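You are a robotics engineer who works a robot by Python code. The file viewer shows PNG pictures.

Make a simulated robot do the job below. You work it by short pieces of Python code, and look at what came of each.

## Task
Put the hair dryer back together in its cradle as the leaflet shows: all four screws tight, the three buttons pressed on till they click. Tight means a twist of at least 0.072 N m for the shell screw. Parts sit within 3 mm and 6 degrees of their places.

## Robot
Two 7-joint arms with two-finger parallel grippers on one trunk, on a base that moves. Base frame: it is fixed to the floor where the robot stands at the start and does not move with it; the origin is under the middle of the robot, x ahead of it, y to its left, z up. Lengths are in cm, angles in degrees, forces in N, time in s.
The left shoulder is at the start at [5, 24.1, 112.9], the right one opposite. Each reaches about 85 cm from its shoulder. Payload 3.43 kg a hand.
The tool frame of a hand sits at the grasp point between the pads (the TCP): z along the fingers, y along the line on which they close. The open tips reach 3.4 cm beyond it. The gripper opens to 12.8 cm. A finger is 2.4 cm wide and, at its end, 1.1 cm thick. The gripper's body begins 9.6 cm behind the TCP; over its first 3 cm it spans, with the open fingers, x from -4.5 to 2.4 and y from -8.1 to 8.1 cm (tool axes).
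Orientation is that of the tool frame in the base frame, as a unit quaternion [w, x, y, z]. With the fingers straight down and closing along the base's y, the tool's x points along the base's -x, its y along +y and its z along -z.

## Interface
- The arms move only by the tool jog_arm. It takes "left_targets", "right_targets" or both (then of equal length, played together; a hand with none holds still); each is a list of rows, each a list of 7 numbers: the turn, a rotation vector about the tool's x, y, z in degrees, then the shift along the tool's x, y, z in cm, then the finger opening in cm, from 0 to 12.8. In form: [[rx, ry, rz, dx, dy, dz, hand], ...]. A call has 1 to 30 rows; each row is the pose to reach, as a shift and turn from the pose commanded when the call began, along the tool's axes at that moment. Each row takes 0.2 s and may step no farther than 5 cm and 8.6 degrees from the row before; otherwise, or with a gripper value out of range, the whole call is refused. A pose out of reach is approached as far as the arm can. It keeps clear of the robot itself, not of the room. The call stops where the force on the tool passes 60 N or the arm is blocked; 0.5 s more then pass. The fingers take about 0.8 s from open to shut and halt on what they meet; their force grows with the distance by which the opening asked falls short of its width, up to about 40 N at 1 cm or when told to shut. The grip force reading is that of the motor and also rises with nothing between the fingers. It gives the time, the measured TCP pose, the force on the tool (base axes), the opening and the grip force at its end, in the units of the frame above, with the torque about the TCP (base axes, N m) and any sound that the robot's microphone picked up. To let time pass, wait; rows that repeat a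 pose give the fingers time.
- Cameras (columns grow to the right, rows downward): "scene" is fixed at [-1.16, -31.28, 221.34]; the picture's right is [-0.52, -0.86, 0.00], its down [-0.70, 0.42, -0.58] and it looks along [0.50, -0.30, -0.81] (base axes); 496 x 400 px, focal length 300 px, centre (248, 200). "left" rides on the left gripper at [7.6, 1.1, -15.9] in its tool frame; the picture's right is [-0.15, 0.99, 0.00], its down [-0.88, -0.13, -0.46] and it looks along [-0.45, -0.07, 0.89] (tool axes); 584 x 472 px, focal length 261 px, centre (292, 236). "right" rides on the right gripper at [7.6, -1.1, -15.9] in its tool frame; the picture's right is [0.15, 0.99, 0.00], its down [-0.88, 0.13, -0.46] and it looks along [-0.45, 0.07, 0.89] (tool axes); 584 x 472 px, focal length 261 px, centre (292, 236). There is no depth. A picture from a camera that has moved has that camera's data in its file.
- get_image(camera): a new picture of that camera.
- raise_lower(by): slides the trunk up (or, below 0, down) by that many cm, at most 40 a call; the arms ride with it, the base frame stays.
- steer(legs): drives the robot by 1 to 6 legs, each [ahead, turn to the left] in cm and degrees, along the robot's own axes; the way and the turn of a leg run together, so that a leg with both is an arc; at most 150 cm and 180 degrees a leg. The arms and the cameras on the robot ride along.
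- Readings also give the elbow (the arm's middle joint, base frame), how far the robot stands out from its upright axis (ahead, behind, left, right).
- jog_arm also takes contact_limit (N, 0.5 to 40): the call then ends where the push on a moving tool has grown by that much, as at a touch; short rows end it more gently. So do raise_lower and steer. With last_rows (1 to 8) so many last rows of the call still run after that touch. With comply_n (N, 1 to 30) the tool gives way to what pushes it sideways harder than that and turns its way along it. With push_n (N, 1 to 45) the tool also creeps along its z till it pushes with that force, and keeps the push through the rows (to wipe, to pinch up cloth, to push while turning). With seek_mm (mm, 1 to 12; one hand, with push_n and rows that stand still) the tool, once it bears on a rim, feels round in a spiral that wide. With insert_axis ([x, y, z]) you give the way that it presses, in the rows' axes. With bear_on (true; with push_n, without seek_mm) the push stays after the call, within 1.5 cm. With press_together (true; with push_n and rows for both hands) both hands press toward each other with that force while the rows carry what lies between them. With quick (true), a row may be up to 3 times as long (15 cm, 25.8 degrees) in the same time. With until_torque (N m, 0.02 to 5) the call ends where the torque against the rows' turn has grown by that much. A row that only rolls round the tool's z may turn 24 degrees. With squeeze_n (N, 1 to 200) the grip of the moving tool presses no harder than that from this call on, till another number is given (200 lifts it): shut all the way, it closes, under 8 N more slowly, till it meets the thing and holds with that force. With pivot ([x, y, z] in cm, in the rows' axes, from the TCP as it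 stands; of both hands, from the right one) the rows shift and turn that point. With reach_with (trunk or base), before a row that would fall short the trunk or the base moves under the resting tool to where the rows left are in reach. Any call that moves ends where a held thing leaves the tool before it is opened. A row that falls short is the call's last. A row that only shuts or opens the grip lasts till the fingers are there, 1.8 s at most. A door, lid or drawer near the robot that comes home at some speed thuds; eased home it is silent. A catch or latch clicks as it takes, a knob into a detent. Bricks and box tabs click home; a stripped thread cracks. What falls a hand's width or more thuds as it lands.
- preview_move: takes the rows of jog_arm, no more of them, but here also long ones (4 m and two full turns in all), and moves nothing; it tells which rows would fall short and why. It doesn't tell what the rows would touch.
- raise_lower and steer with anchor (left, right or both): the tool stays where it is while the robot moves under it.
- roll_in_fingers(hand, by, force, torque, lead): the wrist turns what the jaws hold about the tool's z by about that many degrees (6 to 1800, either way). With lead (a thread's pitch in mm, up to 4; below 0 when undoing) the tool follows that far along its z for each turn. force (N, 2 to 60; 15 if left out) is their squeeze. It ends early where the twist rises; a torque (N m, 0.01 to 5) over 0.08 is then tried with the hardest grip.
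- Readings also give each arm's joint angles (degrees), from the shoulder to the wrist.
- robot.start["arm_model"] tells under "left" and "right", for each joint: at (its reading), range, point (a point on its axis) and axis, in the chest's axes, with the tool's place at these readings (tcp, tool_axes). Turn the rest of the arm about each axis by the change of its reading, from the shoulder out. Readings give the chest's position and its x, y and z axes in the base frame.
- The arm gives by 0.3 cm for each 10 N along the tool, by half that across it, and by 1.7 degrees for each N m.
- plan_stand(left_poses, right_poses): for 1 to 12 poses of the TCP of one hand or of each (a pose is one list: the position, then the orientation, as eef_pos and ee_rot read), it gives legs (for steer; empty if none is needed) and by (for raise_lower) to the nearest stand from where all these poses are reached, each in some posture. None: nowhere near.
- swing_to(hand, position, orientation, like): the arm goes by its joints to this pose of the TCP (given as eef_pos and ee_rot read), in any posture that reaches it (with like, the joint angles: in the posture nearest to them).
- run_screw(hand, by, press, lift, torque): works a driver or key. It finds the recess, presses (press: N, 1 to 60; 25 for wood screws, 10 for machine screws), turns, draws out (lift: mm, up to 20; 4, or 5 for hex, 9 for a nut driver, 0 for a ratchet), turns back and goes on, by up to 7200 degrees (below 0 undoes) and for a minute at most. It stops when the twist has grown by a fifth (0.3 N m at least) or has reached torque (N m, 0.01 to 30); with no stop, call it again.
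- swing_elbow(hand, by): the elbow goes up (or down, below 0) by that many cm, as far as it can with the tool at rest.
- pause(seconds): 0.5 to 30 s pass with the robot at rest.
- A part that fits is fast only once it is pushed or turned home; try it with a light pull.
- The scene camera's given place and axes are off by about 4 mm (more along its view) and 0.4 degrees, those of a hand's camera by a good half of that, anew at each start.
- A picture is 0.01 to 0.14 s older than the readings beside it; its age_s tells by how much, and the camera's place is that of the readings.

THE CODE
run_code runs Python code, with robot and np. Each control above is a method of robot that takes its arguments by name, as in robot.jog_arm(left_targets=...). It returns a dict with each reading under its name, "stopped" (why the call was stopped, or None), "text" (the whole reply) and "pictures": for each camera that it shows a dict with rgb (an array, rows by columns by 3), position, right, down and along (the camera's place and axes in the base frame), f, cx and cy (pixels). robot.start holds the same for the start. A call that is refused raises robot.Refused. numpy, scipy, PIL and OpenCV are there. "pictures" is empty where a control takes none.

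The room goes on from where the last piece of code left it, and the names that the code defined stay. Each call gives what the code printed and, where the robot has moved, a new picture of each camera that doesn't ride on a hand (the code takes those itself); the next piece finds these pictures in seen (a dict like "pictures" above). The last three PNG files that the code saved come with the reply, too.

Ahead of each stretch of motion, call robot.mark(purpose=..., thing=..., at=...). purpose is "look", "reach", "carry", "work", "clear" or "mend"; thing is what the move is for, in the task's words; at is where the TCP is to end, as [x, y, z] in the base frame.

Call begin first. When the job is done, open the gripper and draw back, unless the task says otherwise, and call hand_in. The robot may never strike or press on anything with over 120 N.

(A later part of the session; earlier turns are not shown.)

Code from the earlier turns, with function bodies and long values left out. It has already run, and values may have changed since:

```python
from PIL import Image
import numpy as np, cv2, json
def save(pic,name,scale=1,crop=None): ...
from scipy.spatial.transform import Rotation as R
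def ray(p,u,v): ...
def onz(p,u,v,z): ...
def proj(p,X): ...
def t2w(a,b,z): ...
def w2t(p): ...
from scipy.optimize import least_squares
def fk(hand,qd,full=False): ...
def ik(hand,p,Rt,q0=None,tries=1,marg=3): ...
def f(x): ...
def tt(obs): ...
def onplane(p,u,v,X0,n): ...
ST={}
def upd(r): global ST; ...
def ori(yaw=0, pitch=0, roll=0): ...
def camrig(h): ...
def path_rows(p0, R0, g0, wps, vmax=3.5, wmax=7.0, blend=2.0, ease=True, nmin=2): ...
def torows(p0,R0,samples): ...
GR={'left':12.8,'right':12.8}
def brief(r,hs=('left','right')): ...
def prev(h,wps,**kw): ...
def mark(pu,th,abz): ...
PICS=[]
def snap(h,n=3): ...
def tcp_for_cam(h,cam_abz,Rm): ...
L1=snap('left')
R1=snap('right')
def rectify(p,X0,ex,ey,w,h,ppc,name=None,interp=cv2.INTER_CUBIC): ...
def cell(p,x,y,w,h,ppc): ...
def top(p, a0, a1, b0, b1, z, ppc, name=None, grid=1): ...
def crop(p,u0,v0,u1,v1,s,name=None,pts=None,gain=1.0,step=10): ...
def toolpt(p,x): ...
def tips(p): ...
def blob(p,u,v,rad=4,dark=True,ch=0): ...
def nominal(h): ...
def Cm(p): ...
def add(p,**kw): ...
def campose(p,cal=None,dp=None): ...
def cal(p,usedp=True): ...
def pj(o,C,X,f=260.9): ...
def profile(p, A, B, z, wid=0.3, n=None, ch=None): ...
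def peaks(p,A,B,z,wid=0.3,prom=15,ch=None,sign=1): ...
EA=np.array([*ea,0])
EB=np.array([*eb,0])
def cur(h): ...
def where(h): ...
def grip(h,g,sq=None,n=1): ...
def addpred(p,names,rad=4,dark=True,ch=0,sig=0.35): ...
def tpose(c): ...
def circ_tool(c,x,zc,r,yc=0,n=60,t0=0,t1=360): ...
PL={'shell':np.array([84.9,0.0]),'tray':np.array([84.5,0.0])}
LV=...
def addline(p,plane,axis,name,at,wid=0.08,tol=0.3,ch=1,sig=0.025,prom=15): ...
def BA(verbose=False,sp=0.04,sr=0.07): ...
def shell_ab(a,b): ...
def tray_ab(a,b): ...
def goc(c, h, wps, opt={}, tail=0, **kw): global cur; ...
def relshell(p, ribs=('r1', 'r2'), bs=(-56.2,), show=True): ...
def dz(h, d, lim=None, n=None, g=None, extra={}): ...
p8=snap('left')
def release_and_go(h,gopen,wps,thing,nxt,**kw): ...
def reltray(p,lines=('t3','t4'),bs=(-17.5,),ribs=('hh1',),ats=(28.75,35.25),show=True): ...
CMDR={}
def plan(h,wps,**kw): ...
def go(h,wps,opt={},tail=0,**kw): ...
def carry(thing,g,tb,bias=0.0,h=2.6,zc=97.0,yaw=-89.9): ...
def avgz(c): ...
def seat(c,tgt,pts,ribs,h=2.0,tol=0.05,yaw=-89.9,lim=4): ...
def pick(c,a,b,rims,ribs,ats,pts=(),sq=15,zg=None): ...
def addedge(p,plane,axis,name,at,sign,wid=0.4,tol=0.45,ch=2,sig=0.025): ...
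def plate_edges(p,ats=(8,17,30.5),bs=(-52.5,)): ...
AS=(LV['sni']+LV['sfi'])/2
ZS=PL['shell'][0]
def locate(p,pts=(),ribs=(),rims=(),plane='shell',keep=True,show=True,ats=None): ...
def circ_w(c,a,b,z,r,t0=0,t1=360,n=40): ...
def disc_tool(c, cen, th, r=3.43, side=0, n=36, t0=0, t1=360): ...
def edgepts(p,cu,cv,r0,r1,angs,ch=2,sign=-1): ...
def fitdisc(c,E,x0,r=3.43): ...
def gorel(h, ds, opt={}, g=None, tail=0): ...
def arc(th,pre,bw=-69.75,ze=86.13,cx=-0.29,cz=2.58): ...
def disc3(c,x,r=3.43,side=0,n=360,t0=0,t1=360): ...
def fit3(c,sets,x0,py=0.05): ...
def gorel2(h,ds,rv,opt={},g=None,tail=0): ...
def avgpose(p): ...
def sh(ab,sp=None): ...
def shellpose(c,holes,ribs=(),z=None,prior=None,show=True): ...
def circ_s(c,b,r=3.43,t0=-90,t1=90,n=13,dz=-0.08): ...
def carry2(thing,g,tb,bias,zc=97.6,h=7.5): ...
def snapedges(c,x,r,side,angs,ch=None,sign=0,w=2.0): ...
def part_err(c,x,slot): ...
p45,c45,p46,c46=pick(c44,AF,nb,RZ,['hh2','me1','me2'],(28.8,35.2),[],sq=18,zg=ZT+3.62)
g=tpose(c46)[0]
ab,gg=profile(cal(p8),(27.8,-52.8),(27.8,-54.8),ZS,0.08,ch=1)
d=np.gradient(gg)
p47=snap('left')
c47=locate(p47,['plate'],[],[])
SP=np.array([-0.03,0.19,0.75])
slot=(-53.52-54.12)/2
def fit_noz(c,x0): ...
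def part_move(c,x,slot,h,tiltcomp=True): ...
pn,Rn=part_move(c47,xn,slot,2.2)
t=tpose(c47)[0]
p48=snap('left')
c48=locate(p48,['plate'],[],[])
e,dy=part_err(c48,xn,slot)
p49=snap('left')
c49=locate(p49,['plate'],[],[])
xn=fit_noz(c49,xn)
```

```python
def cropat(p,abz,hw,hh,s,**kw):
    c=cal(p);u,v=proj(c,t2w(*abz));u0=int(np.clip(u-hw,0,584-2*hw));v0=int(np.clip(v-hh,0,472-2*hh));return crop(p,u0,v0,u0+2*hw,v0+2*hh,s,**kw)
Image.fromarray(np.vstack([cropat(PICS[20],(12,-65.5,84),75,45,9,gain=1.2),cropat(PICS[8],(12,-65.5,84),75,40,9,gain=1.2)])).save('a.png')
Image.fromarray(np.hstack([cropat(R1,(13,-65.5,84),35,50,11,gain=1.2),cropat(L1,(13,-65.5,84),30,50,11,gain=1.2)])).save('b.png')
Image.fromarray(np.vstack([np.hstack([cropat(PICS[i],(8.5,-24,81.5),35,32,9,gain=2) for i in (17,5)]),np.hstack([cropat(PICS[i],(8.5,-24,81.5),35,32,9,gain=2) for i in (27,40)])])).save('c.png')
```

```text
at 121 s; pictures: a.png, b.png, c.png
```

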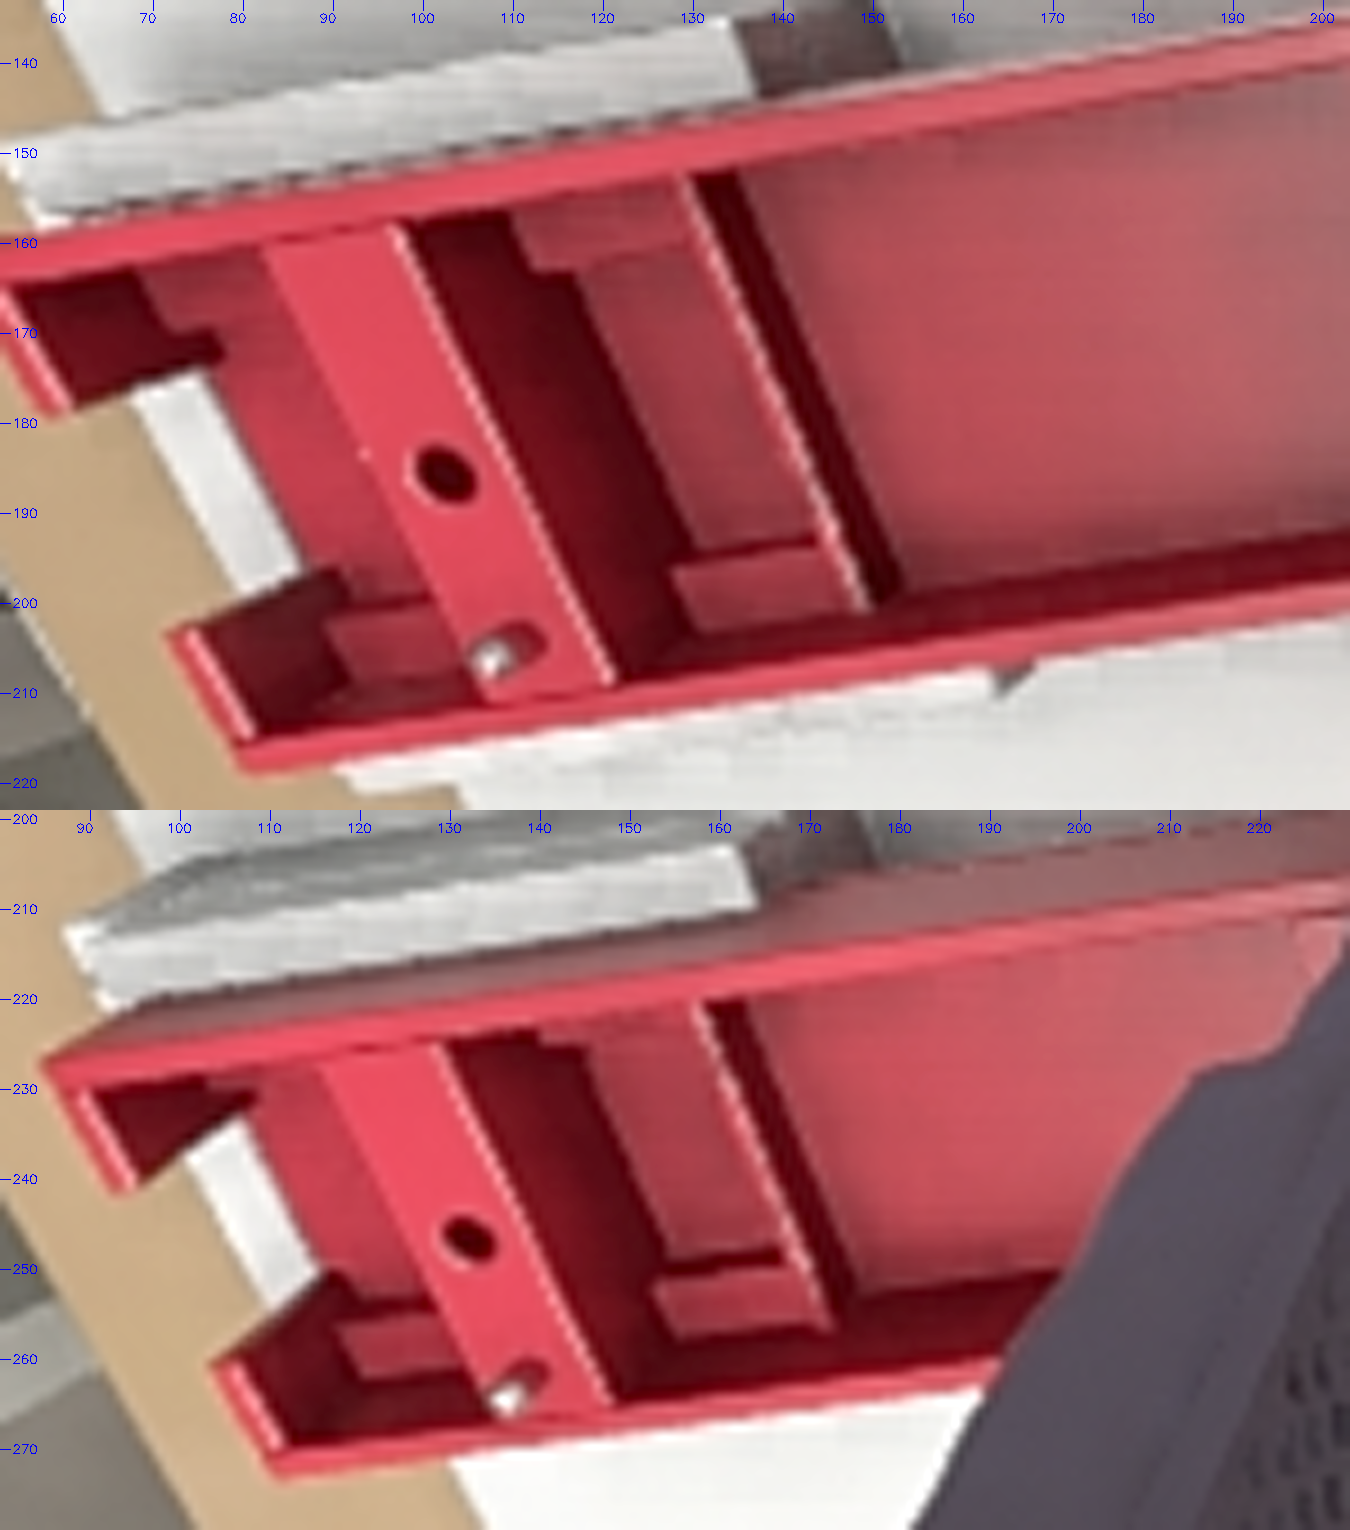

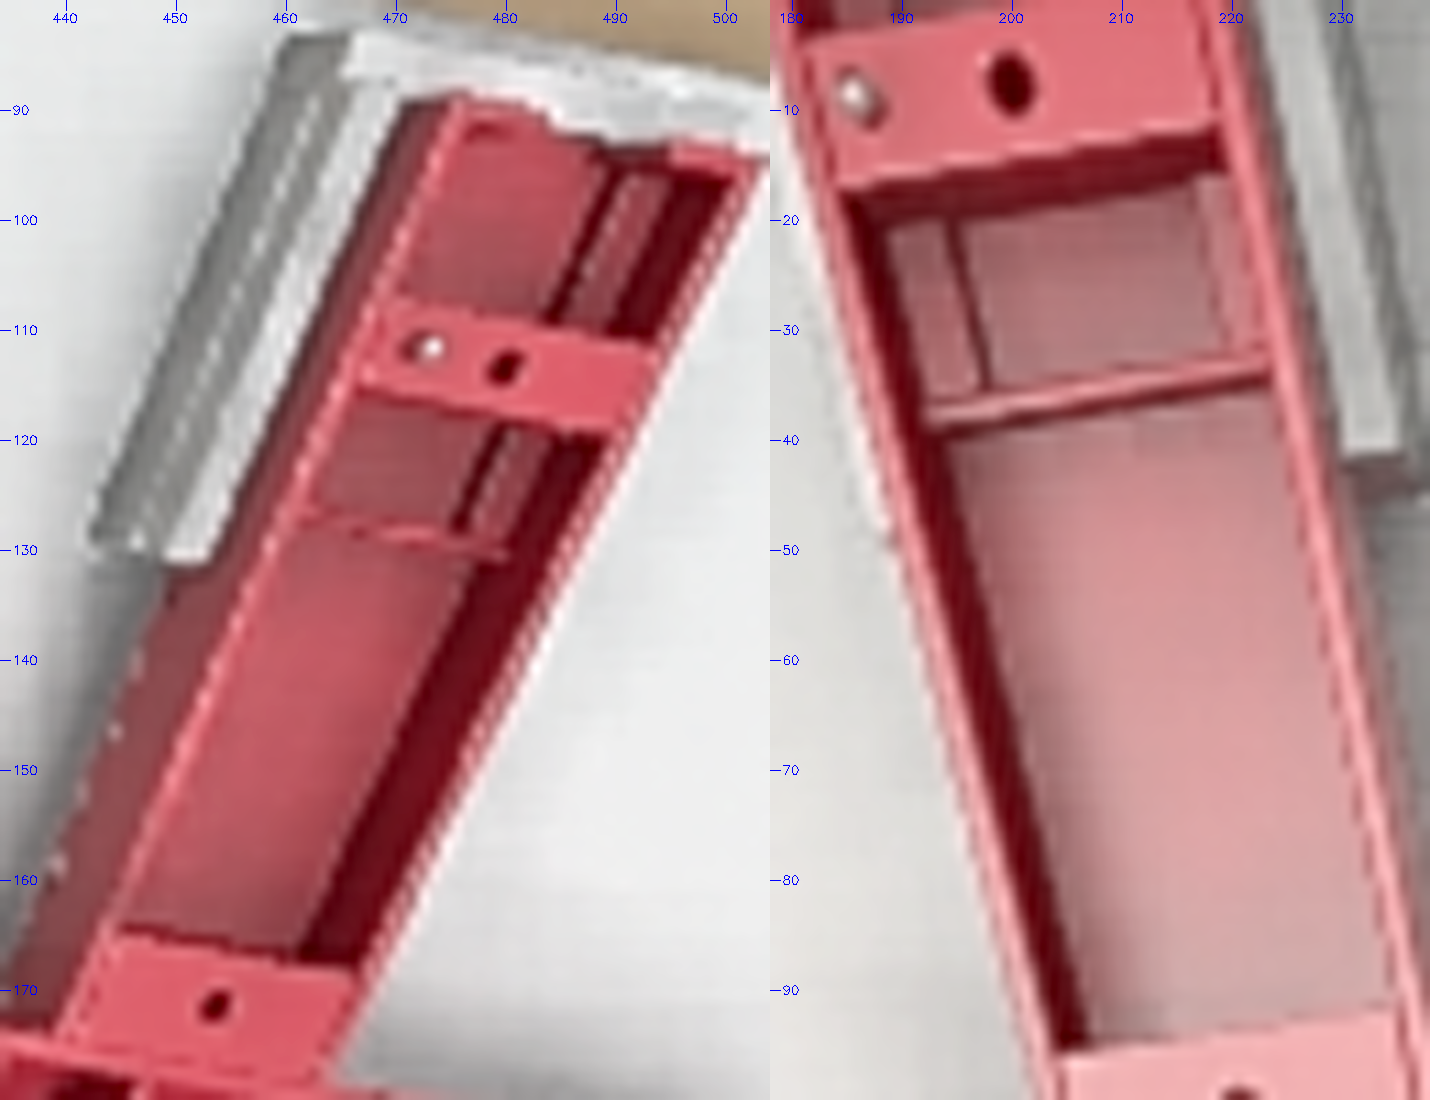

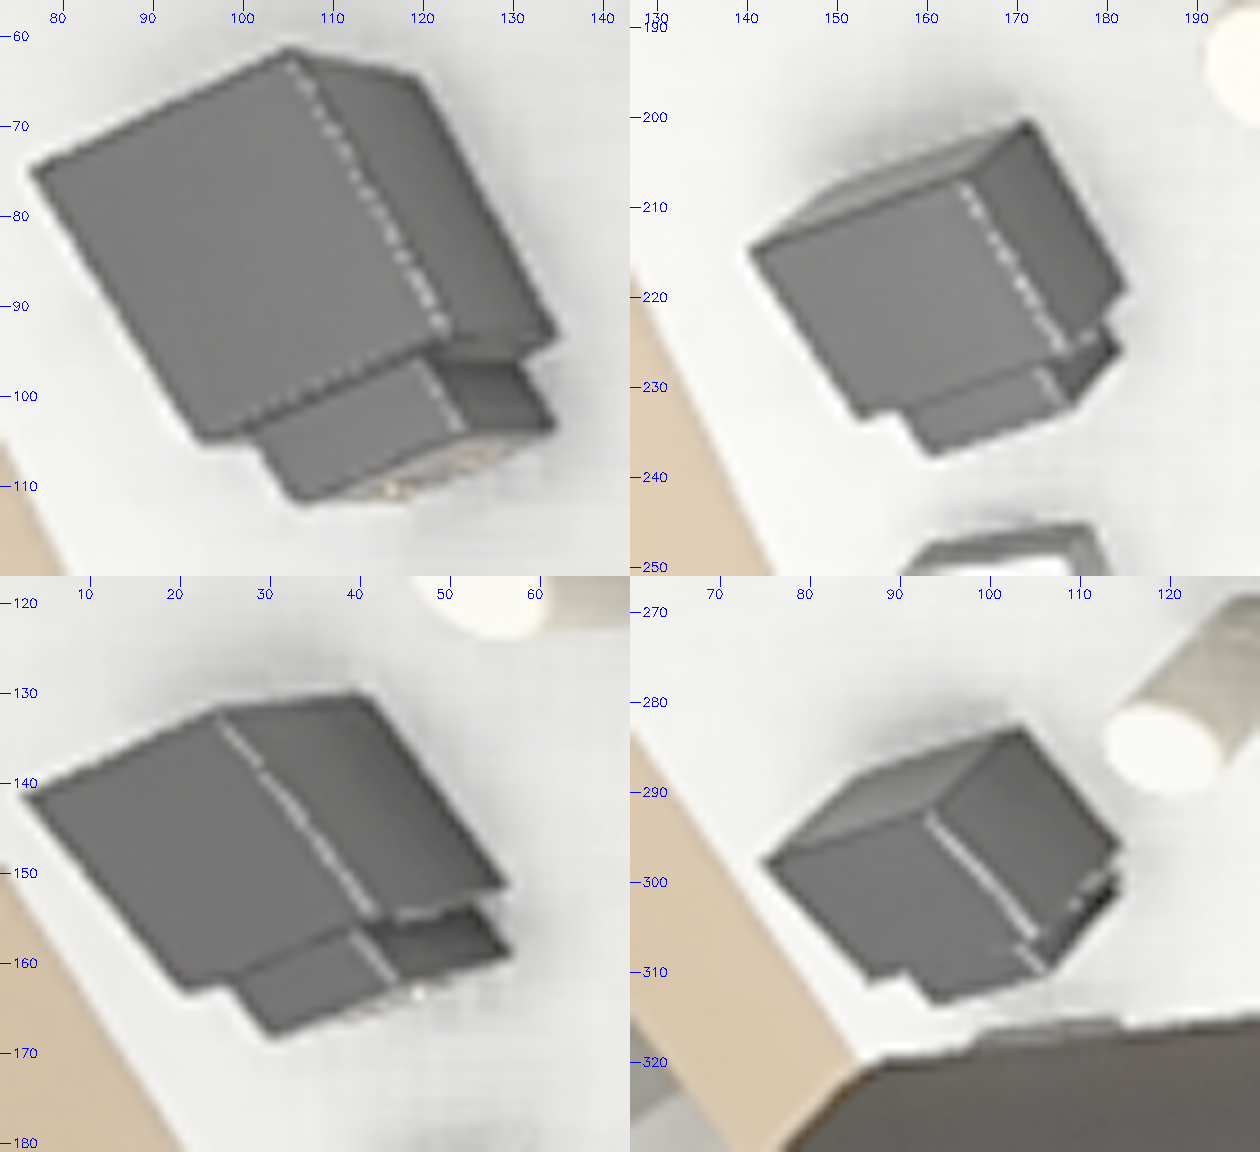

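```python
C={i:cal(PICS[i]) for i in range(len(PICS))}
def ona(c,u,v,a): return w2t(onplane(c,u,v,t2w(a,0,0),EA))
def onb(c,u,v,b): return w2t(onplane(c,u,v,t2w(0,b,0),EB))
def zz(c,u,v,z): return w2t(onz(c,u,v,z))
hp={'bossL':((96.6,158),(128.6,225.1)),'bossR':((121.1,209.1),(148.1,264.8)),'notchL':((61,178.6),(95.2,241)),'notchR':((74.3,202.4),(105.3,259.8)),'endR':((81.3,215),(111.4,269.8))}
for n,(x,y) in hp.items(): print(n,zz(C[20],*x,ZS),zz(C[8],*y,ZS))
print('boss near',zz(C[20],82.1,160.6,ZS))
ab_=zz(C[20],96.6,158,ZS)[0];ae=zz(C[20],61,178.6,ZS)[0]
for n,x,y,a in [('capLtop',(112.4,163),(140,225.1),ab_),('capLbot',(116.6,163.2),(144.4,225.4),ab_),('capRtop',(127.4,196.3),(152.4,251.6),ab_),('capRbot',(130.4,193.9),(155,249.2),ab_),('capRout',(130.8,203.2),(155.3,257.9),ab_),
   ('notchLb',(77.7,173.6),(108.3,231),ae),('notchRb',(90.2,196.1),(117.2,250.3),ae),('inRtop',(89.1,202.1),(117.6,256.6),ae),('inRout',(92.4,209.1),(120.9,262.3),ae)]:
    print(n,ona(C[20],*x,a),ona(C[8],*y,a),tt([(C[20],*x),(C[8],*y)])[0])
print('div top',tt([(C[20],149.4,200.6),(C[8],172,256.6),(C[0],191.6,37.8)]),'div bot',tt([(C[20],153.6,198.3),(C[8],175.6,253.1),(C[0],194,39.8)]))
print('upper boss near edge',zz(C[0],204.2,95.8,ZS),zz(C[0],235,91.8,ZS))
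IN={'A':((76.4,75.3),(140.1,214.7),(2.4,141.6)),'B':((105.2,61.2),(163.6,206.8),(23.9,131.7)),'C':((122.9,93.2),(175.7,226.1),(42.2,155.3)),'D':((95.3,105.4),(152.7,233.9),(20.7,163.6)),
 'Bb':((119.3,64.6),(171.3,200.2),(40.2,129.7)),'Cb':((135,93.8),(182.3,219.2),(56.7,151.7)),'E':((106.1,112.1),(160.6,237.9),(30.1,168.7)),'F':((124.8,104.1),(176.1,232.6),(44.8,163))}
IP={}
for n,o in IN.items():
    IP[n],e=tt([(C[i],*x) for i,x in zip((17,5,27),o)]);print(n,IP[n],e)
for a,b in ('AB','BC','CD','DA','EF'): d=IP[b]-IP[a];print(a,b,np.linalg.norm(d[:2]).round(2),np.degrees(np.arctan2(d[1],d[0])).round(1))
Image.fromarray(np.vstack([np.hstack([cropat(PICS[i],(12.4,-38.4,81.5),30,30,8,gain=0.8) for i in (47,44,29)]),np.hstack([cropat(PICS[i],(9,-16.8,81.5),60,45,6,gain=1.6) for i in (5,23)])])).save('a.png')
```

```text
bossL [ 10.86 -63.53  84.81] [ 10.87 -63.58  84.81]
bossR [ 10.86 -67.6   84.81] [ 10.93 -67.55  84.81]
notchL [  7.41 -64.57  84.81] [  7.4  -64.59  84.81]
notchR [  7.41 -66.51  84.81] [  7.37 -66.5   84.81]
endR [  7.41 -67.61  84.81] [  7.42 -67.59  84.81]
boss near [  9.7  -63.55  84.81]
capLtop [ 10.86 -64.19  83.4 ] [ 10.86 -64.21  83.46] [ 10.93 -64.17  83.54]
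capLbot [ 10.86 -64.3   82.92] [ 10.86 -64.49  82.91] [ 11.35 -64.23  83.63]
capRtop [ 10.86 -66.98  83.42] [ 10.86 -66.99  83.4 ] [ 10.87 -66.98  83.43]
capRbot [ 10.86 -66.93  82.92] [ 10.86 -67.02  82.9 ] [ 11.08 -66.86  83.23]
capRout [ 10.86 -67.62  83.39] [ 10.86 -67.7   83.39] [ 11.07 -67.54  83.7 ]
notchLb [  7.41 -64.61  83.09] [  7.41 -64.53  82.99] [  7.1  -64.66  82.67]
notchRb [  7.41 -66.59  83.02] [  7.41 -66.52  83.11] [  7.26 -66.62  82.88]
inRtop [  7.41 -66.98  83.44] [  7.41 -67.03  83.43] [  7.55 -66.95  83.6 ]
inRout [  7.41 -67.61  83.48] [  7.41 -67.7   83.4 ] [  7.62 -67.56  83.68]
div top (array([ 12.62, -67.64,  83.61]), [(-0.1, 0.8), (0.0, -0.3), (0.4, 0.1)]) div bot (array([ 12.74, -67.61,  83.05]), [(-0.1, 0.4), (-0.1, -0.3), (0.1, 0.2)])
upper boss near edge [ 18.93 -67.55  84.81] [ 18.99 -63.5   84.81]
A [  7.13 -23.    82.34] [(0.1, -0.1), (-0.2, 0.1), (0.2, -0.0)]
B [  9.6  -22.55  82.43] [(-0.1, 0.1), (0.1, -0.0), (-0.1, -0.0)]
C [  9.9  -24.58  82.31] [(0.3, 0.4), (-0.1, 0.3), (-0.1, -0.5)]
D [  7.52 -25.01  82.34] [(0.1, -0.0), (-0.1, 0.0), (0.0, 0.0)]
Bb [  9.56 -22.55  80.71] [(-0.2, -0.2), (-0.0, 0.1), (0.2, 0.1)]
Cb [  9.91 -24.58  80.68] [(0.2, 0.2), (-0.0, 0.0), (-0.1, -0.1)]
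E [  8.06 -25.56  82.29] [(-0.0, 0.1), (-0.1, 0.2), (0.1, -0.2)]
F [  9.67 -25.26  82.23] [(0.1, 0.3), (-0.1, 0.3), (0.0, -0.5)]
A B 2.51 10.5
B C 2.06 -81.6
C D 2.41 -169.9
D A 2.04 101.0
E F 1.63 10.3
at 121 s; pictures: a.png
```

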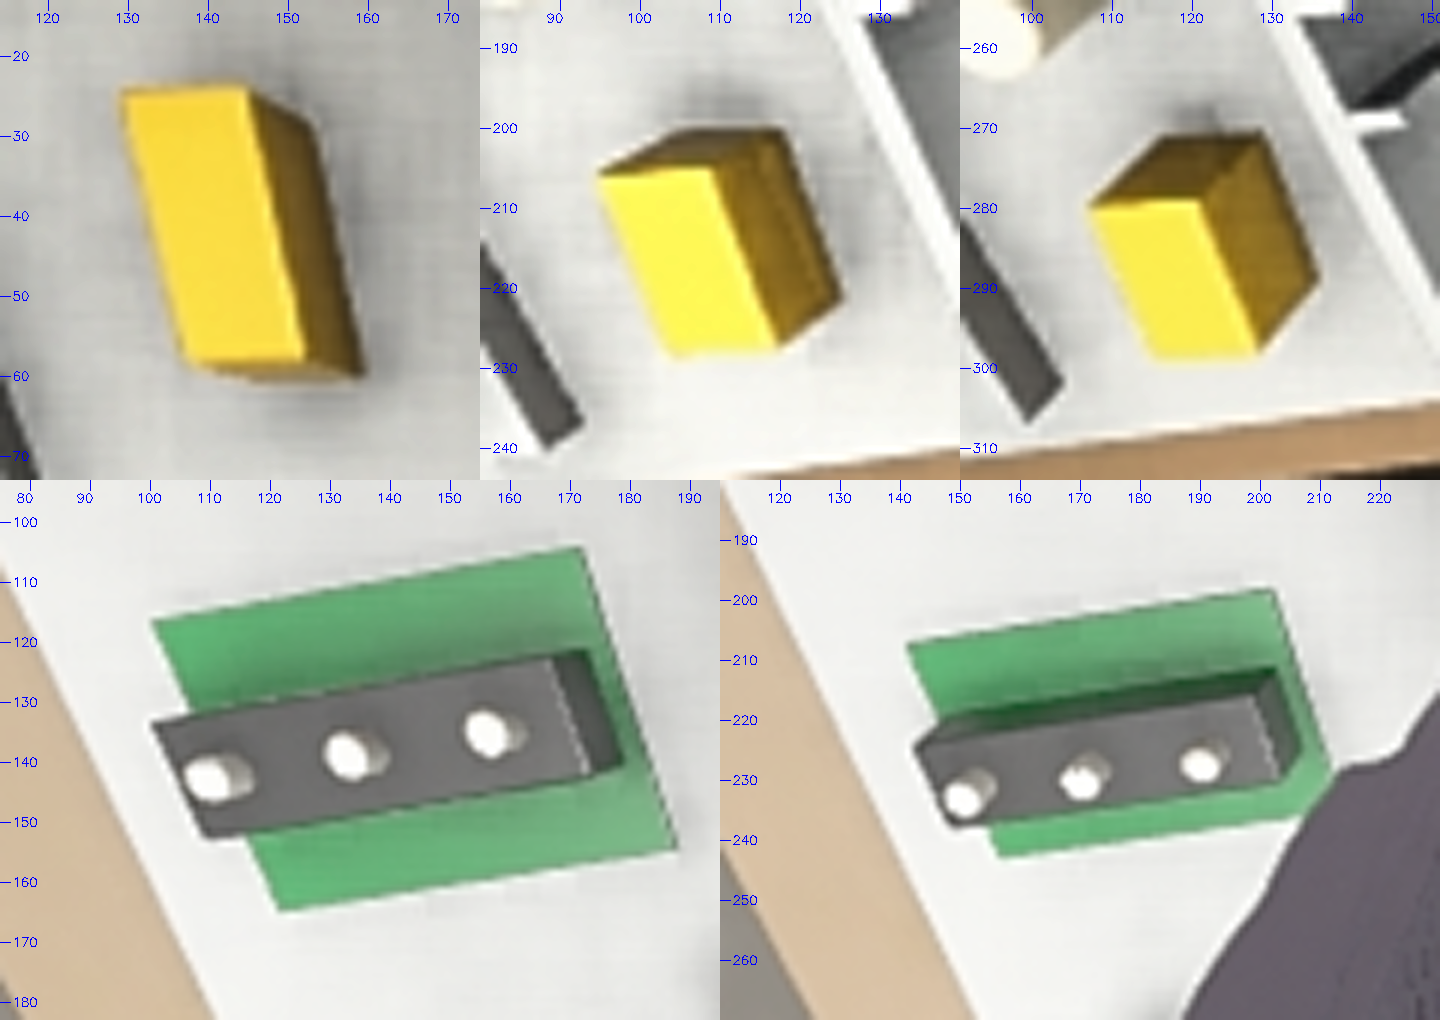

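```python
BD={'NL':((100.2,116.5),(141,207.2)),'FL':((172,104),(202.3,198.2)),'NR':((121.5,165),(156.7,243)),'bNL':((100.2,133.3),(142,224.5)),'bFL':((166.3,122.2),(198.7,215.3)),'bFR':((173.7,142.5),(204.2,229.8)),'bNR':((109.2,153),(148.8,238.2))}
for n,o in BD.items(): print(n,tt([(C[5],*o[0]),(C[23],*o[1])]))
CP={'NL':((128.9,24.3),(94.5,205.9),(106.8,279.8)),'FL':((144.9,23.8),(108.9,204.9),(120.6,278.9)),'FR':((152.3,58),(117.4,227.6),(128.4,298.4)),'NR':((137.1,58.3),(104,228.8),(115.4,299.1)),'FRb':((159.9,60.1),(125.4,221.1),(136.1,289))}
YP={}
for n,o in CP.items(): YP[n],e=tt([(C[i],*x) for i,x in zip((47,44,29),o)]);print(n,YP[n],e)
for a,b in (('NL','FL'),('NR','FR'),('FL','FR'),('NL','NR')): d=YP[b]-YP[a];print(a,b,np.linalg.norm(d[:2]).round(2),np.degrees(np.arctan2(d[1],d[0])).round(1))
print(np.mean([YP[k] for k in ('NL','FL','FR','NR')],0),np.mean([IP[k] for k in 'ABCD'],0))
def chestframe():
    return np.array(ST['chest position']),np.array(ST['chest axes']).T
def ikw(h,abz,Rm,q0=None,dz=0,marg=2,tries=1):
    cp,ca=chestframe()
    if ca[1,0]>0: ca=ca.T
    o=ik(h,ca.T@(t2w(*abz)-cp-[0,0,dz]),R.from_matrix(ca.T)*Rm,np.array(q0 if q0 is not None else ST[h+'_joint angles']),tries,marg)
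    return [(round(float(e),2),np.round(x).tolist()) for e,x in o]
print(ikw('left',tpose(c49)[0],R.from_matrix(c49['Rt'])),ST['left_joint angles'])
for n,p,y in [('inlet',(8.5,-23.8,85.3),100),('inlet',(8.5,-23.8,85.3),-80),('inlet put',(8.5,-65.6,88.4),0),('inlet put',(8.5,-65.6,88.4),-180),('cap',(12.4,-38.4,85.3),-5),('cap put',(11.7,-65.5,88.4),0),('board',(9.4,-16.8,85.3),0),('board put',(15.8,-65.4,88),0),('B3',(12.4,-34.2,85),0)]:
    print(n,y,ikw('left',p,ori(y)),ikw('left',p,ori(y),dz=9))
```

```text
NL (array([  6.43, -14.82,  80.77]), [(0.3, -0.0), (-0.2, 0.1)])
FL (array([ 12.52, -14.79,  80.79]), [(0.0, -0.0), (-0.0, 0.0)])
NR (array([  6.44, -18.75,  80.79]), [(0.2, -0.1), (-0.2, 0.1)])
bNL (array([  6.81, -16.02,  82.23]), [(0.1, -0.0), (-0.1, 0.0)])
bFL (array([ 12.13, -16.  ,  81.96]), [(0.4, -0.1), (-0.3, 0.1)])
bFR (array([ 12.17, -17.53,  81.92]), [(0.4, -0.1), (-0.3, 0.1)])
bNR (array([  6.76, -17.54,  82.1 ]), [(0.3, -0.1), (-0.3, 0.1)])
NL [ 11.94 -37.07  82.31] [(-0.2, -0.1), (-0.0, 0.0), (0.2, -0.0)]
FL [ 13.34 -37.2   82.24] [(-0.2, -0.2), (-0.1, 0.1), (0.3, -0.1)]
FR [ 13.03 -39.73  82.24] [(-0.2, -0.2), (-0.1, 0.3), (0.3, -0.3)]
NR [ 11.66 -39.59  82.31] [(0.0, 0.0), (-0.2, -0.0), (0.2, -0.0)]
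FRb [ 13.04 -39.7   80.69] [(-0.4, -0.4), (0.2, 0.5), (0.2, -0.3)]
NL FL 1.41 -5.6
NR FR 1.38 -5.8
FL FR 2.54 -96.9
NL NR 2.54 -96.4
[ 12.49 -38.4   82.28] [  8.54 -23.79  82.35]
[(0.0, [88.0, 18.0, -90.0, 102.0, 88.0, -92.0, -6.0])] [88.5, 18.1, -90.3, 102.2, 88.3, -92.0, -6.1]
inlet 100 [(7.56, [122.0, 56.0, -145.0, 142.0, 79.0, -73.0, -170.0])] [(4.87, [102.0, 66.0, -145.0, 142.0, 51.0, -69.0, -170.0])]
inlet -80 [(0.97, [56.0, 93.0, -68.0, 142.0, 84.0, -82.0, -31.0])] [(0.0, [73.0, 88.0, -106.0, 138.0, 63.0, -69.0, -25.0])]
inlet put 0 [(0.0, [84.0, -6.0, -88.0, 111.0, 85.0, -94.0, 115.0])] [(0.0, [64.0, -4.0, -91.0, 108.0, 65.0, -98.0, 109.0])]
inlet put -180 [(0.0, [88.0, -6.0, -91.0, 111.0, 88.0, -90.0, -65.0])] [(0.0, [82.0, -7.0, -104.0, 108.0, 78.0, -81.0, -65.0])]
cap -5 [(0.0, [80.0, 54.0, -90.0, 140.0, 80.0, -89.0, 80.0])] [(0.0, [63.0, 53.0, -93.0, 134.0, 62.0, -84.0, 77.0])]
cap put 0 [(0.0, [85.0, -4.0, -88.0, 107.0, 86.0, -93.0, 109.0])] [(0.0, [66.0, -3.0, -90.0, 104.0, 66.0, -97.0, 104.0])]
board 0 [(0.0, [85.0, 103.0, -96.0, 136.0, 83.0, -82.0, 32.0])] [(0.0, [75.0, 96.0, -106.0, 130.0, 70.0, -66.0, 36.0])]
board put 0 [(0.0, [85.0, -2.0, -88.0, 101.0, 85.0, -93.0, 101.0])] [(0.0, [70.0, -2.0, -91.0, 97.0, 70.0, -92.0, 98.0])]
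B3 0 [(0.0, [80.0, 65.0, -91.0, 141.0, 80.0, -87.0, 76.0])] [(0.0, [65.0, 62.0, -95.0, 135.0, 62.0, -79.0, 75.0])]
at 121 s; pictures: none, as the robot has not moved
```

```python
for n,p,y in [('inlet',(8.5,-23.8,85.3),-80),('inlet hi',(8.5,-23.8,91),-80),('inlet put',(8.5,-65.6,88.4),-180),('cap',(12.4,-38.4,85.3),-96),('cap hi',(12.4,-38.4,91),-96),('board',(9.4,-16.8,85.3),-180),('shell',(48,-23.5,84),-180),('shell',(48,-23.5,84),0),('B3',(12.4,-34.2,85),-90),('B2',(12.7,-30.3,85),-90),('mid',(9,-35,92),-120)]:
    print(n,y,ikw('left',p,ori(y),dz=5),ikw('left',p,ori(y),dz=8))
```

```text
inlet -80 [(0.02, [77.0, 91.0, -102.0, 142.0, 70.0, -75.0, -28.0])] [(0.0, [74.0, 89.0, -105.0, 139.0, 65.0, -70.0, -26.0])]
inlet hi -80 [(1.04, [49.0, 93.0, -59.0, 142.0, 85.0, -83.0, -32.0])] [(0.62, [75.0, 92.0, -93.0, 142.0, 78.0, -79.0, -30.0])]
inlet put -180 [(0.0, [85.0, -6.0, -98.0, 110.0, 83.0, -85.0, -65.0])] [(0.0, [83.0, -6.0, -102.0, 108.0, 79.0, -82.0, -65.0])]
cap -96 [(0.0, [79.0, 53.0, -101.0, 138.0, 71.0, -82.0, -11.0])] [(0.0, [76.0, 52.0, -105.0, 135.0, 65.0, -79.0, -11.0])]
cap hi -96 [(0.0, [85.0, 54.0, -94.0, 141.0, 82.0, -87.0, -11.0])] [(0.0, [82.0, 54.0, -98.0, 139.0, 76.0, -84.0, -11.0])]
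board -180 [(0.0, [76.0, 100.0, -98.0, 133.0, 76.0, -72.0, -146.0])] [(0.0, [72.0, 97.0, -102.0, 131.0, 72.0, -67.0, -144.0])]
shell -180 [(1.0, [81.0, 24.0, -93.0, 34.0, 90.0, -77.0, -170.0])] [(1.31, [78.0, 23.0, -94.0, 33.0, 90.0, -74.0, -170.0])]
shell 0 [(0.0, [80.0, 17.0, -89.0, 18.0, 89.0, -80.0, 0.0])] [(0.21, [77.0, 12.0, -86.0, 8.0, 87.0, -77.0, -5.0])]
B3 -90 [(0.0, [79.0, 63.0, -101.0, 138.0, 70.0, -80.0, -14.0])] [(0.0, [76.0, 62.0, -105.0, 136.0, 65.0, -76.0, -13.0])]
B2 -90 [(0.0, [79.0, 72.0, -101.0, 138.0, 71.0, -78.0, -23.0])] [(0.0, [76.0, 70.0, -105.0, 135.0, 66.0, -74.0, -22.0])]
mid -120 [(2.13, [44.0, 54.0, -47.0, 142.0, 81.0, -113.0, -44.0])] [(1.78, [41.0, 56.0, -52.0, 142.0, 73.0, -107.0, -46.0])]
at 121 s; pictures: none, as the robot has not moved
```

```python
t=tpose(c49)[0];mark('clear','nozzle',(t[0],t[1],t[2]+8))
grip('left',8.2)
r=upd(robot.raise_lower(by=8));brief(r);CMDR.pop('left',None)
p50=snap('left');c50=avgpose(p50);SP=shellpose(c50,['h1','h4']);
crop(p50,225,135,355,290,7,'a.png',pts=np.vstack([circ_s(c50,b) for b in (-53.57,-54.07,-54.43,-55.03)]),gain=1.6)
OI=ori(-80.3)
w=[((18,-40,94.5),ori(-86),6.0),((11.5,-24.5,91.5),OI,4.2),((10,-23.7,88.6),OI)]
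prev('left',w+[((8.54,-23.79,85.3),OI)],vmax=3.5,blend=2)
```

```text
t=121.3 stopped=None chestz=113.06 left joints allow a turn about the tool's z of: [160.0, -180.0]
left: abz=[ 24.28 -53.36  88.42] ypr=[-88.77  -2.43  -0.12] F=[-0.21  0.07  0.4 ] T=[-0.01 -0.06  0.03] gap=8.2 gf=0.0 q=[88.5, 18.0, -90.4, 102.5, 88.2, -92.0, -5.7]
t=123.0 stopped=None chestz=121.18 
left: abz=[ 24.34 -53.41  96.23] ypr=[-88.77  -2.43  -0.12] F=[-0.1  -0.01 -0.1 ] T=[0.01 0.04 0.01] gap=8.2 gf=0.0 q=[88.4, 18.0, -90.8, 102.2, 88.2, -91.6, -5.9]
right: abz=[ 38.38 -90.43 110.73] ypr=[-3.17 36.01  0.31] F=[0.3  0.84 0.  ] T=[-0.03 -0.   -0.04] gap=12.84 gf=0.0 q=[-26.9, 124.2, 27.5, 114.0, -93.1, 50.0, -124.8]
pic 50 left
shell shift [-0.06  0.08  0.65] res [0.7, 0.6, -0.7, -0.6]
13 every row is in reach
at 123 s; pictures: scene, a.png
```

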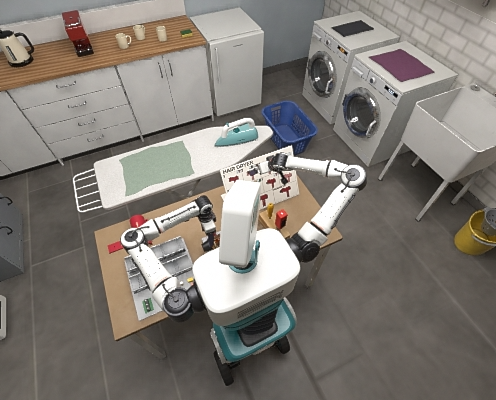

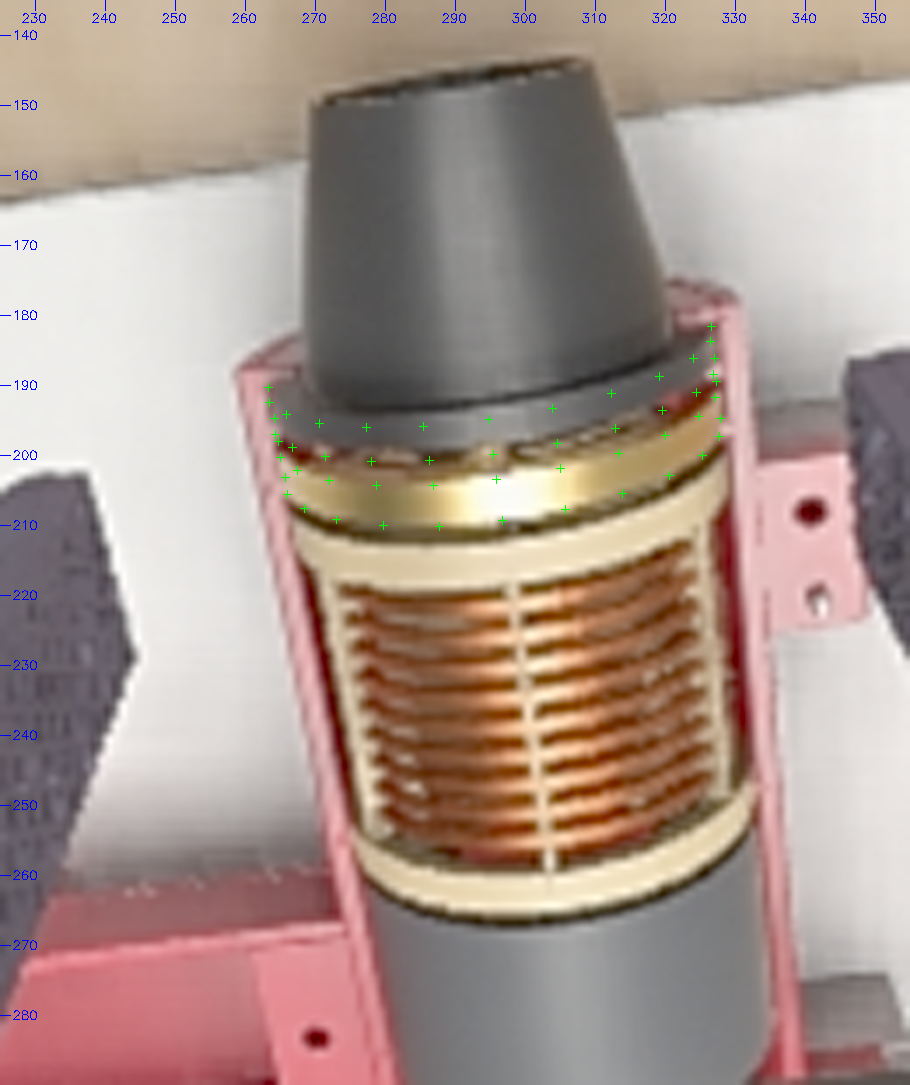

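```python
mark('reach','mains inlet',(8.54,-23.79,85.3))
go('left',w,vmax=3.5,blend=2)
p51=snap('left');save(p51,'l.png',2)
c51=locate(p51,['pin1','pin2','pin3'],[],[('t1',-18.5),('t2',-18.5),('t3',-18.5),('t2',-23)],'tray')
def boxpts(cen,yaw,dims,z0,z1):
    y=np.radians(yaw);e1=np.array([np.cos(y),np.sin(y)]);e2=np.array([-e1[1],e1[0]])
    return np.array([t2w(*(np.array(cen[:2])+s1*dims[0]/2*e1+s2*dims[1]/2*e2),z) for z in (z1,z0) for s1,s2 in ((1,1),(1,-1),(-1,-1),(-1,1))])
cropat(p51,(8.5,-23.8,82),50,40,10,name='a.png',gain=2,pts=proj(c51,boxpts((8.54,-23.79),-80.3,(2.05,2.45),80.65,82.33)))
```

```text
t=126.2 stopped=None chestz=121.53 left joints allow a turn about the tool's z of: [140.0, -200.0]
left: abz=[  9.99 -23.82  88.59] ypr=[-80.5   -0.15   0.49] F=[-0.3  -0.84  1.  ] T=[0.01 0.04 0.  ] gap=5.68 gf=0.1 q=[73.6, 88.5, -97.3, 139.7, 70.8, -75.1, -28.1]
pic 51 left
pic 51 tcp [ 10.06 -23.83  88.62] [-80.45  -0.08   0.47] dp [ 0.07 -0.07 -0.03  0.04 -0.04 -0.04] res [0.1, 0.9, 1.2, 0.4, -0.3, -1.0, 0.4, -0.2, 0.3, -0.4]
at 127 s; pictures: scene, l.png, a.png
```

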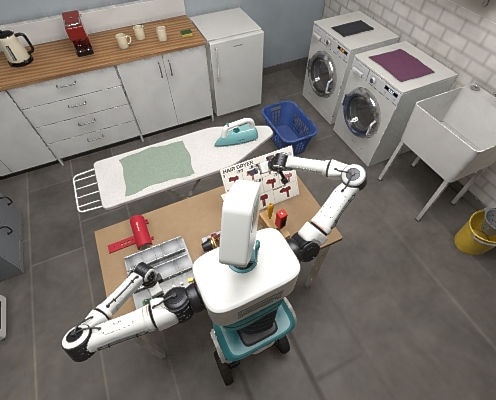

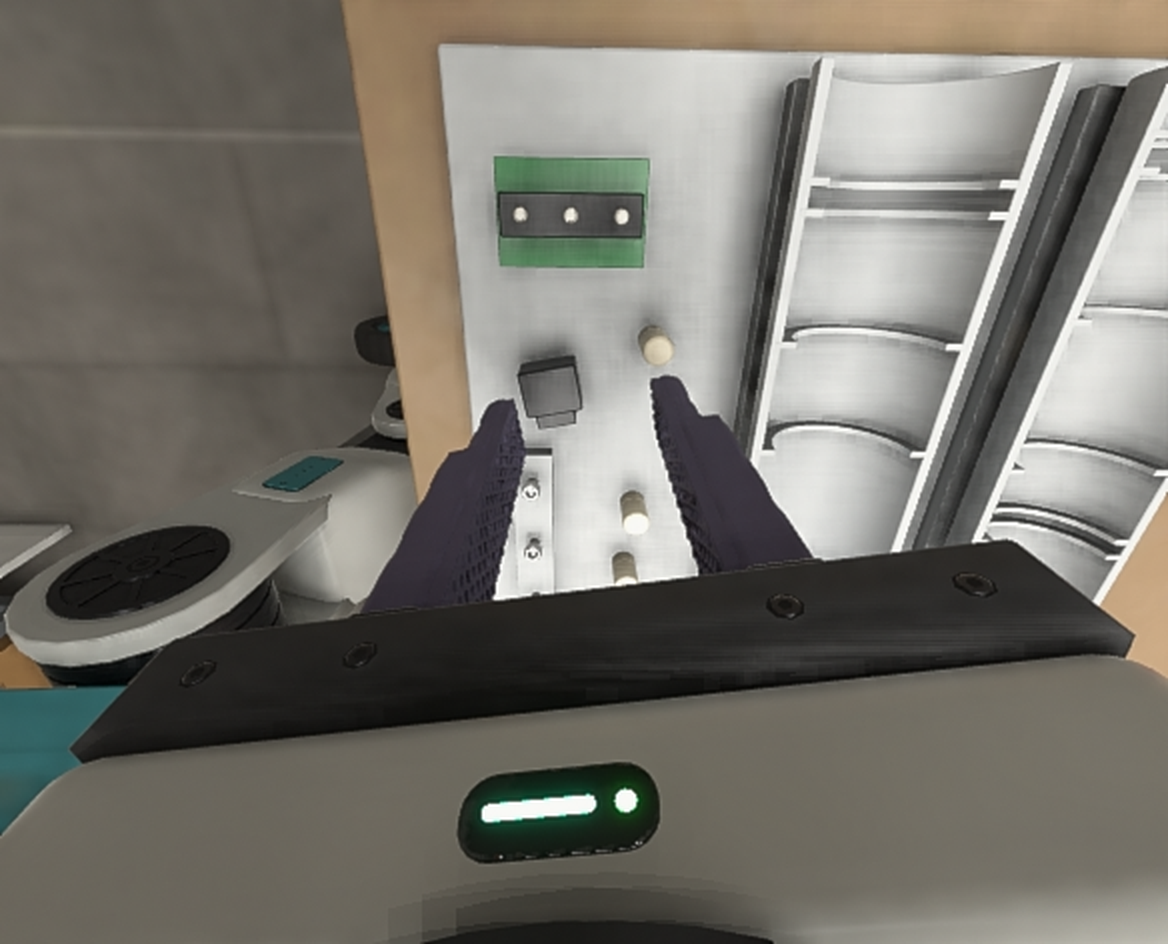

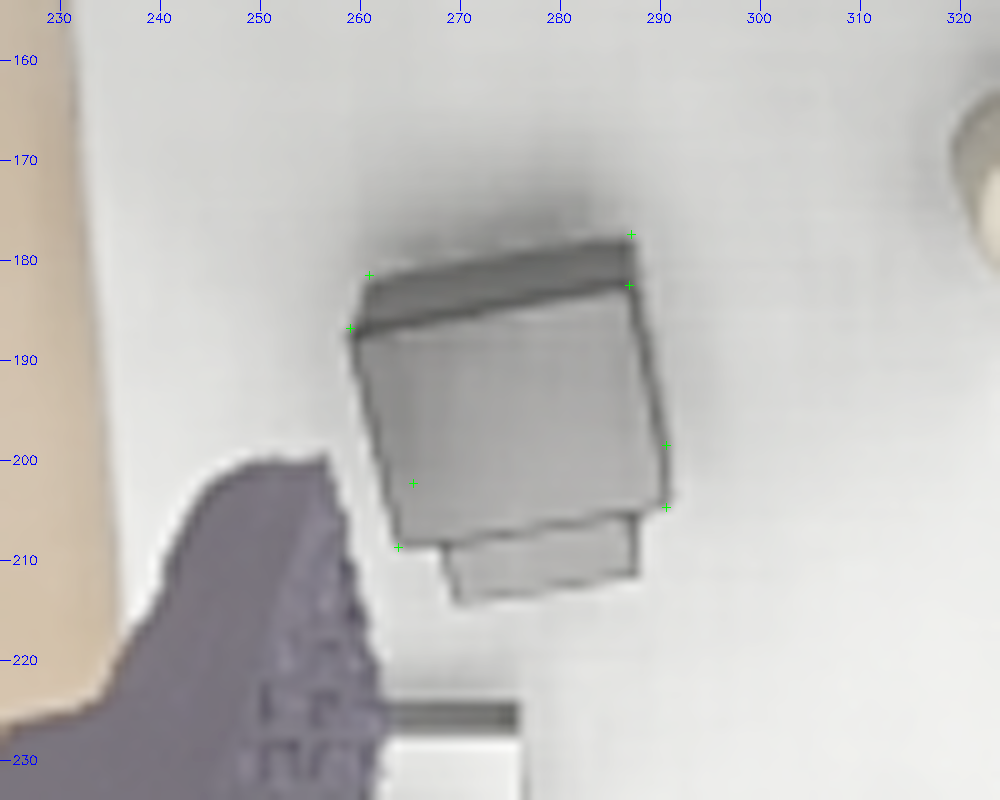

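```python
def pick2(c,tgt,O,g,pts,rims,sq=12,via=None):
    goc(c,'left',([(via,O,g)] if via is not None else [])+[(tgt,O,g)],vmax=1.0,nmin=3,tail=1,blend=0.5)
    p=snap('left');c=locate(p,pts,[],rims,'tray');t=tpose(c)[0]
    if np.abs(t-tgt).max()>0.2: print('off',t-tgt);return p,c
    grip('left',0,sq=sq)
    p=snap('left');return p,locate(p,pts,[],rims,'tray')
GR['left']=4.0
RI=[('t1',-18.5),('t2',-18.5),('t3',-18.5),('t2',-23)]
p52,c52=pick2(c51,np.array([8.54,-23.79,85.31]),OI,3.7,['pin1','pin2','pin3'],RI,via=(8.6,-23.79,87.0))
crop(p52,240,165,340,250,11,'a.png',gain=2,pts=proj(c52,boxpts((8.54,-23.79),-80.3,(2.05,2.45),80.65,82.33)))
```

```text
t=128.4 stopped=None chestz=121.53 left joints allow a turn about the tool's z of: [140.0, -190.0]
left: abz=[  8.62 -23.67  85.19] ypr=[-80.5   -0.    -0.16] F=[ 0.01 -0.1  -0.2 ] T=[-0.02  0.02  0.02] gap=3.73 gf=0.0 q=[68.6, 88.1, -101.0, 138.4, 64.3, -69.7, -26.9]
pic 52 left
miss 52 t3 -18.5
pic 52 tcp [  8.66 -23.64  85.22] [-80.43   0.    -0.12] dp [-0.03 -0.08  0.03 -0.01 -0.03 -0.04] res [0.4, 0.8, 0.1, -0.1, -0.7, -0.5, 0.5, -0.4, -0.5]
t=129.8 stopped=None chestz=121.53 left joints allow a turn about the tool's z of: [140.0, -190.0]
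left: abz=[  8.62 -23.7   85.21] ypr=[-80.5   -0.    -0.16] F=[ 0.33 -0.26 -0.5 ] T=[0.01 0.01 0.  ] gap=2.53 gf=10.9 q=[68.6, 88.1, -101.0, 138.4, 64.3, -69.7, -26.8]
pic 53 left
miss 53 t3 -18.5
pic 53 tcp [  8.66 -23.67  85.25] [-80.42   0.    -0.11] dp [-0.04 -0.08  0.03 -0.01 -0.02 -0.04] res [0.7, 0.9, -0.3, 0.3, -0.6, -1.0, 0.4, -0.6, -0.3]
at 130 s; pictures: scene, a.png
```

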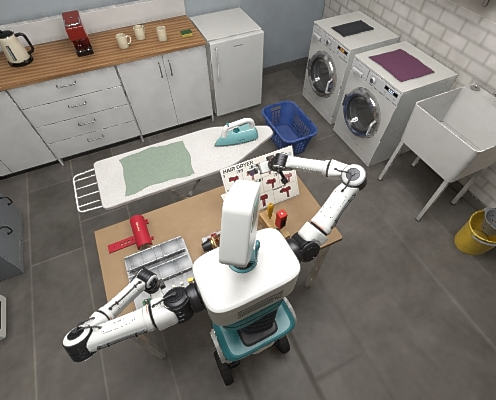

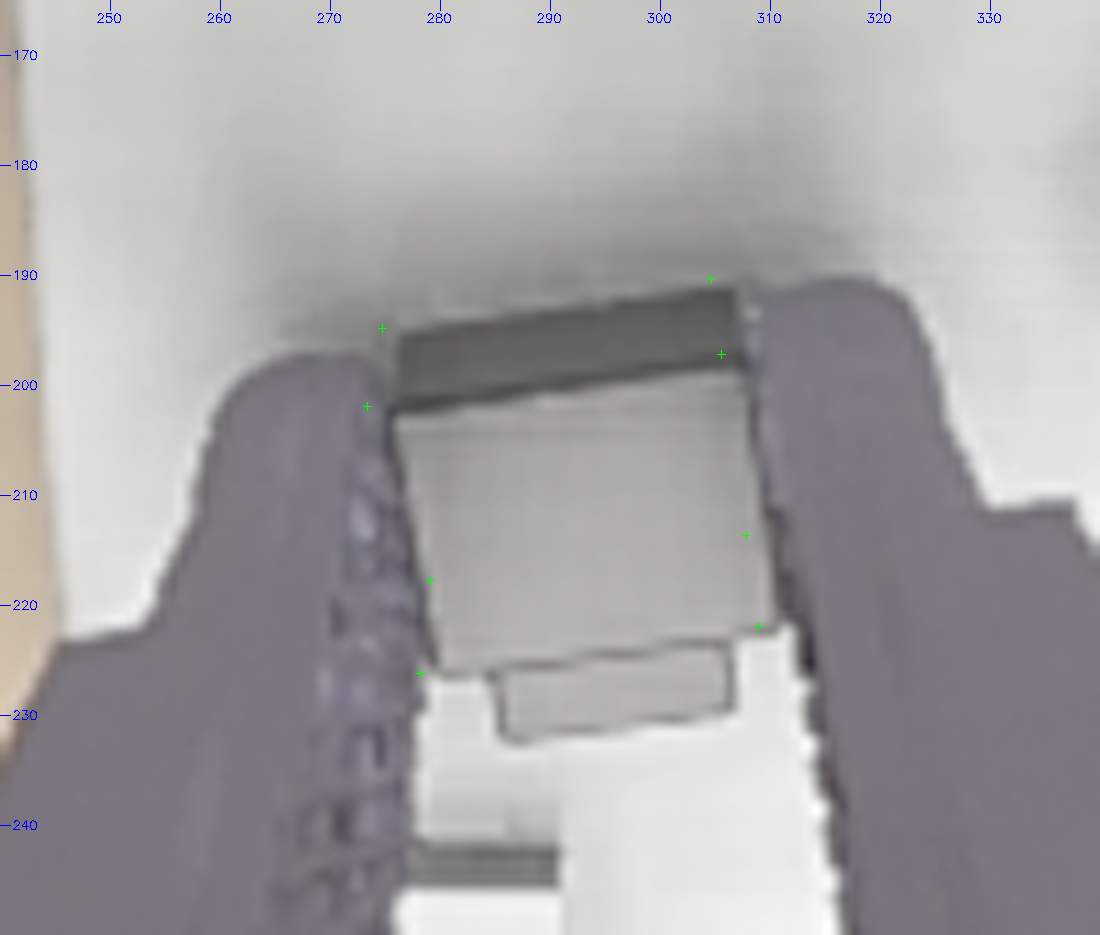

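```python
def intool(c,uvs,z):
    o=c['position'];out=[]
    for u,v in uvs:
        _,d=ray(c,u,v);ot=c['Rt'].T@(o-c['tcp']);dt=c['Rt'].T@d;out.append(ot+dt*(z-ot[2])/dt[2])
    return np.array(out)
X=intool(c52,[(275.7,202.6),(307.5,198.2),(310.8,222.2),(279.7,226.6)],2.92);print(X,X.mean(0))
SP=np.array([-0.03,0.17,0.73])
O2=ori(-180+0.12+SP[2]);pk=sh((8.555,-65.58));print(pk)
w=[((8.8,-23.7,88),None),((11.5,-26,90.5),ori(-88)),((14,-40,91.5),ori(-125)),((pk[0]+1,pk[1]+3,91.8),ori(-175)),((pk[0],pk[1],90.4),O2)]
prev('left',w+[((pk[0],pk[1],88.2),O2)],vmax=3.2,blend=2)
```

```text
[[ 0.84 -1.2   2.92]
 [ 0.82  1.23  2.92]
 [-1.17  1.24  2.92]
 [-1.18 -1.24  2.92]] [-0.17  0.01  2.92]
[  8.53 -65.61]
18 every row is in reach
at 130 s; pictures: scene
```

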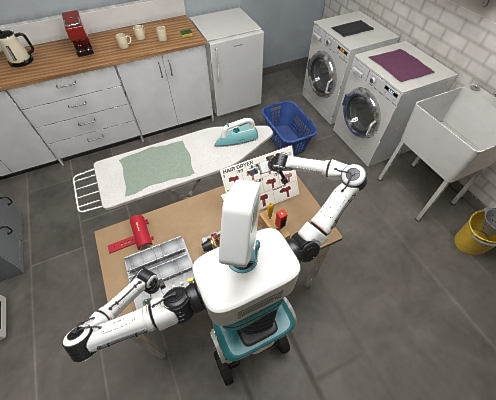

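```python
w[-1]=((pk[0]+.17,pk[1],90.4),O2)
mark('carry','mains inlet',(pk[0]+.17,pk[1],88.3))
go('left',w,vmax=3.2,blend=2)
p54=snap('left');c54=avgpose(p54);save(p54,'l.png',2);print(tpose(c54))
crop(p54,240,145,340,250,11,'a.png',gain=1.6)
```

```text
t=133.8 stopped=None chestz=120.9 left joints allow a turn about the tool's z of: [100.0, -240.0]
left: abz=[  8.48 -65.63  90.49] ypr=[-179.35   -0.24    0.22] F=[-0.35  0.36  0.3 ] T=[0.02 0.   0.  ] gap=2.53 gf=10.8 q=[81.7, -5.9, -97.7, 109.7, 79.5, -86.3, -64.2]
pic 54 left
(array([  8.44, -65.68,  90.52]), array([-179.35,   -0.26,    0.21]))
at 134 s; pictures: scene, l.png, a.png
```

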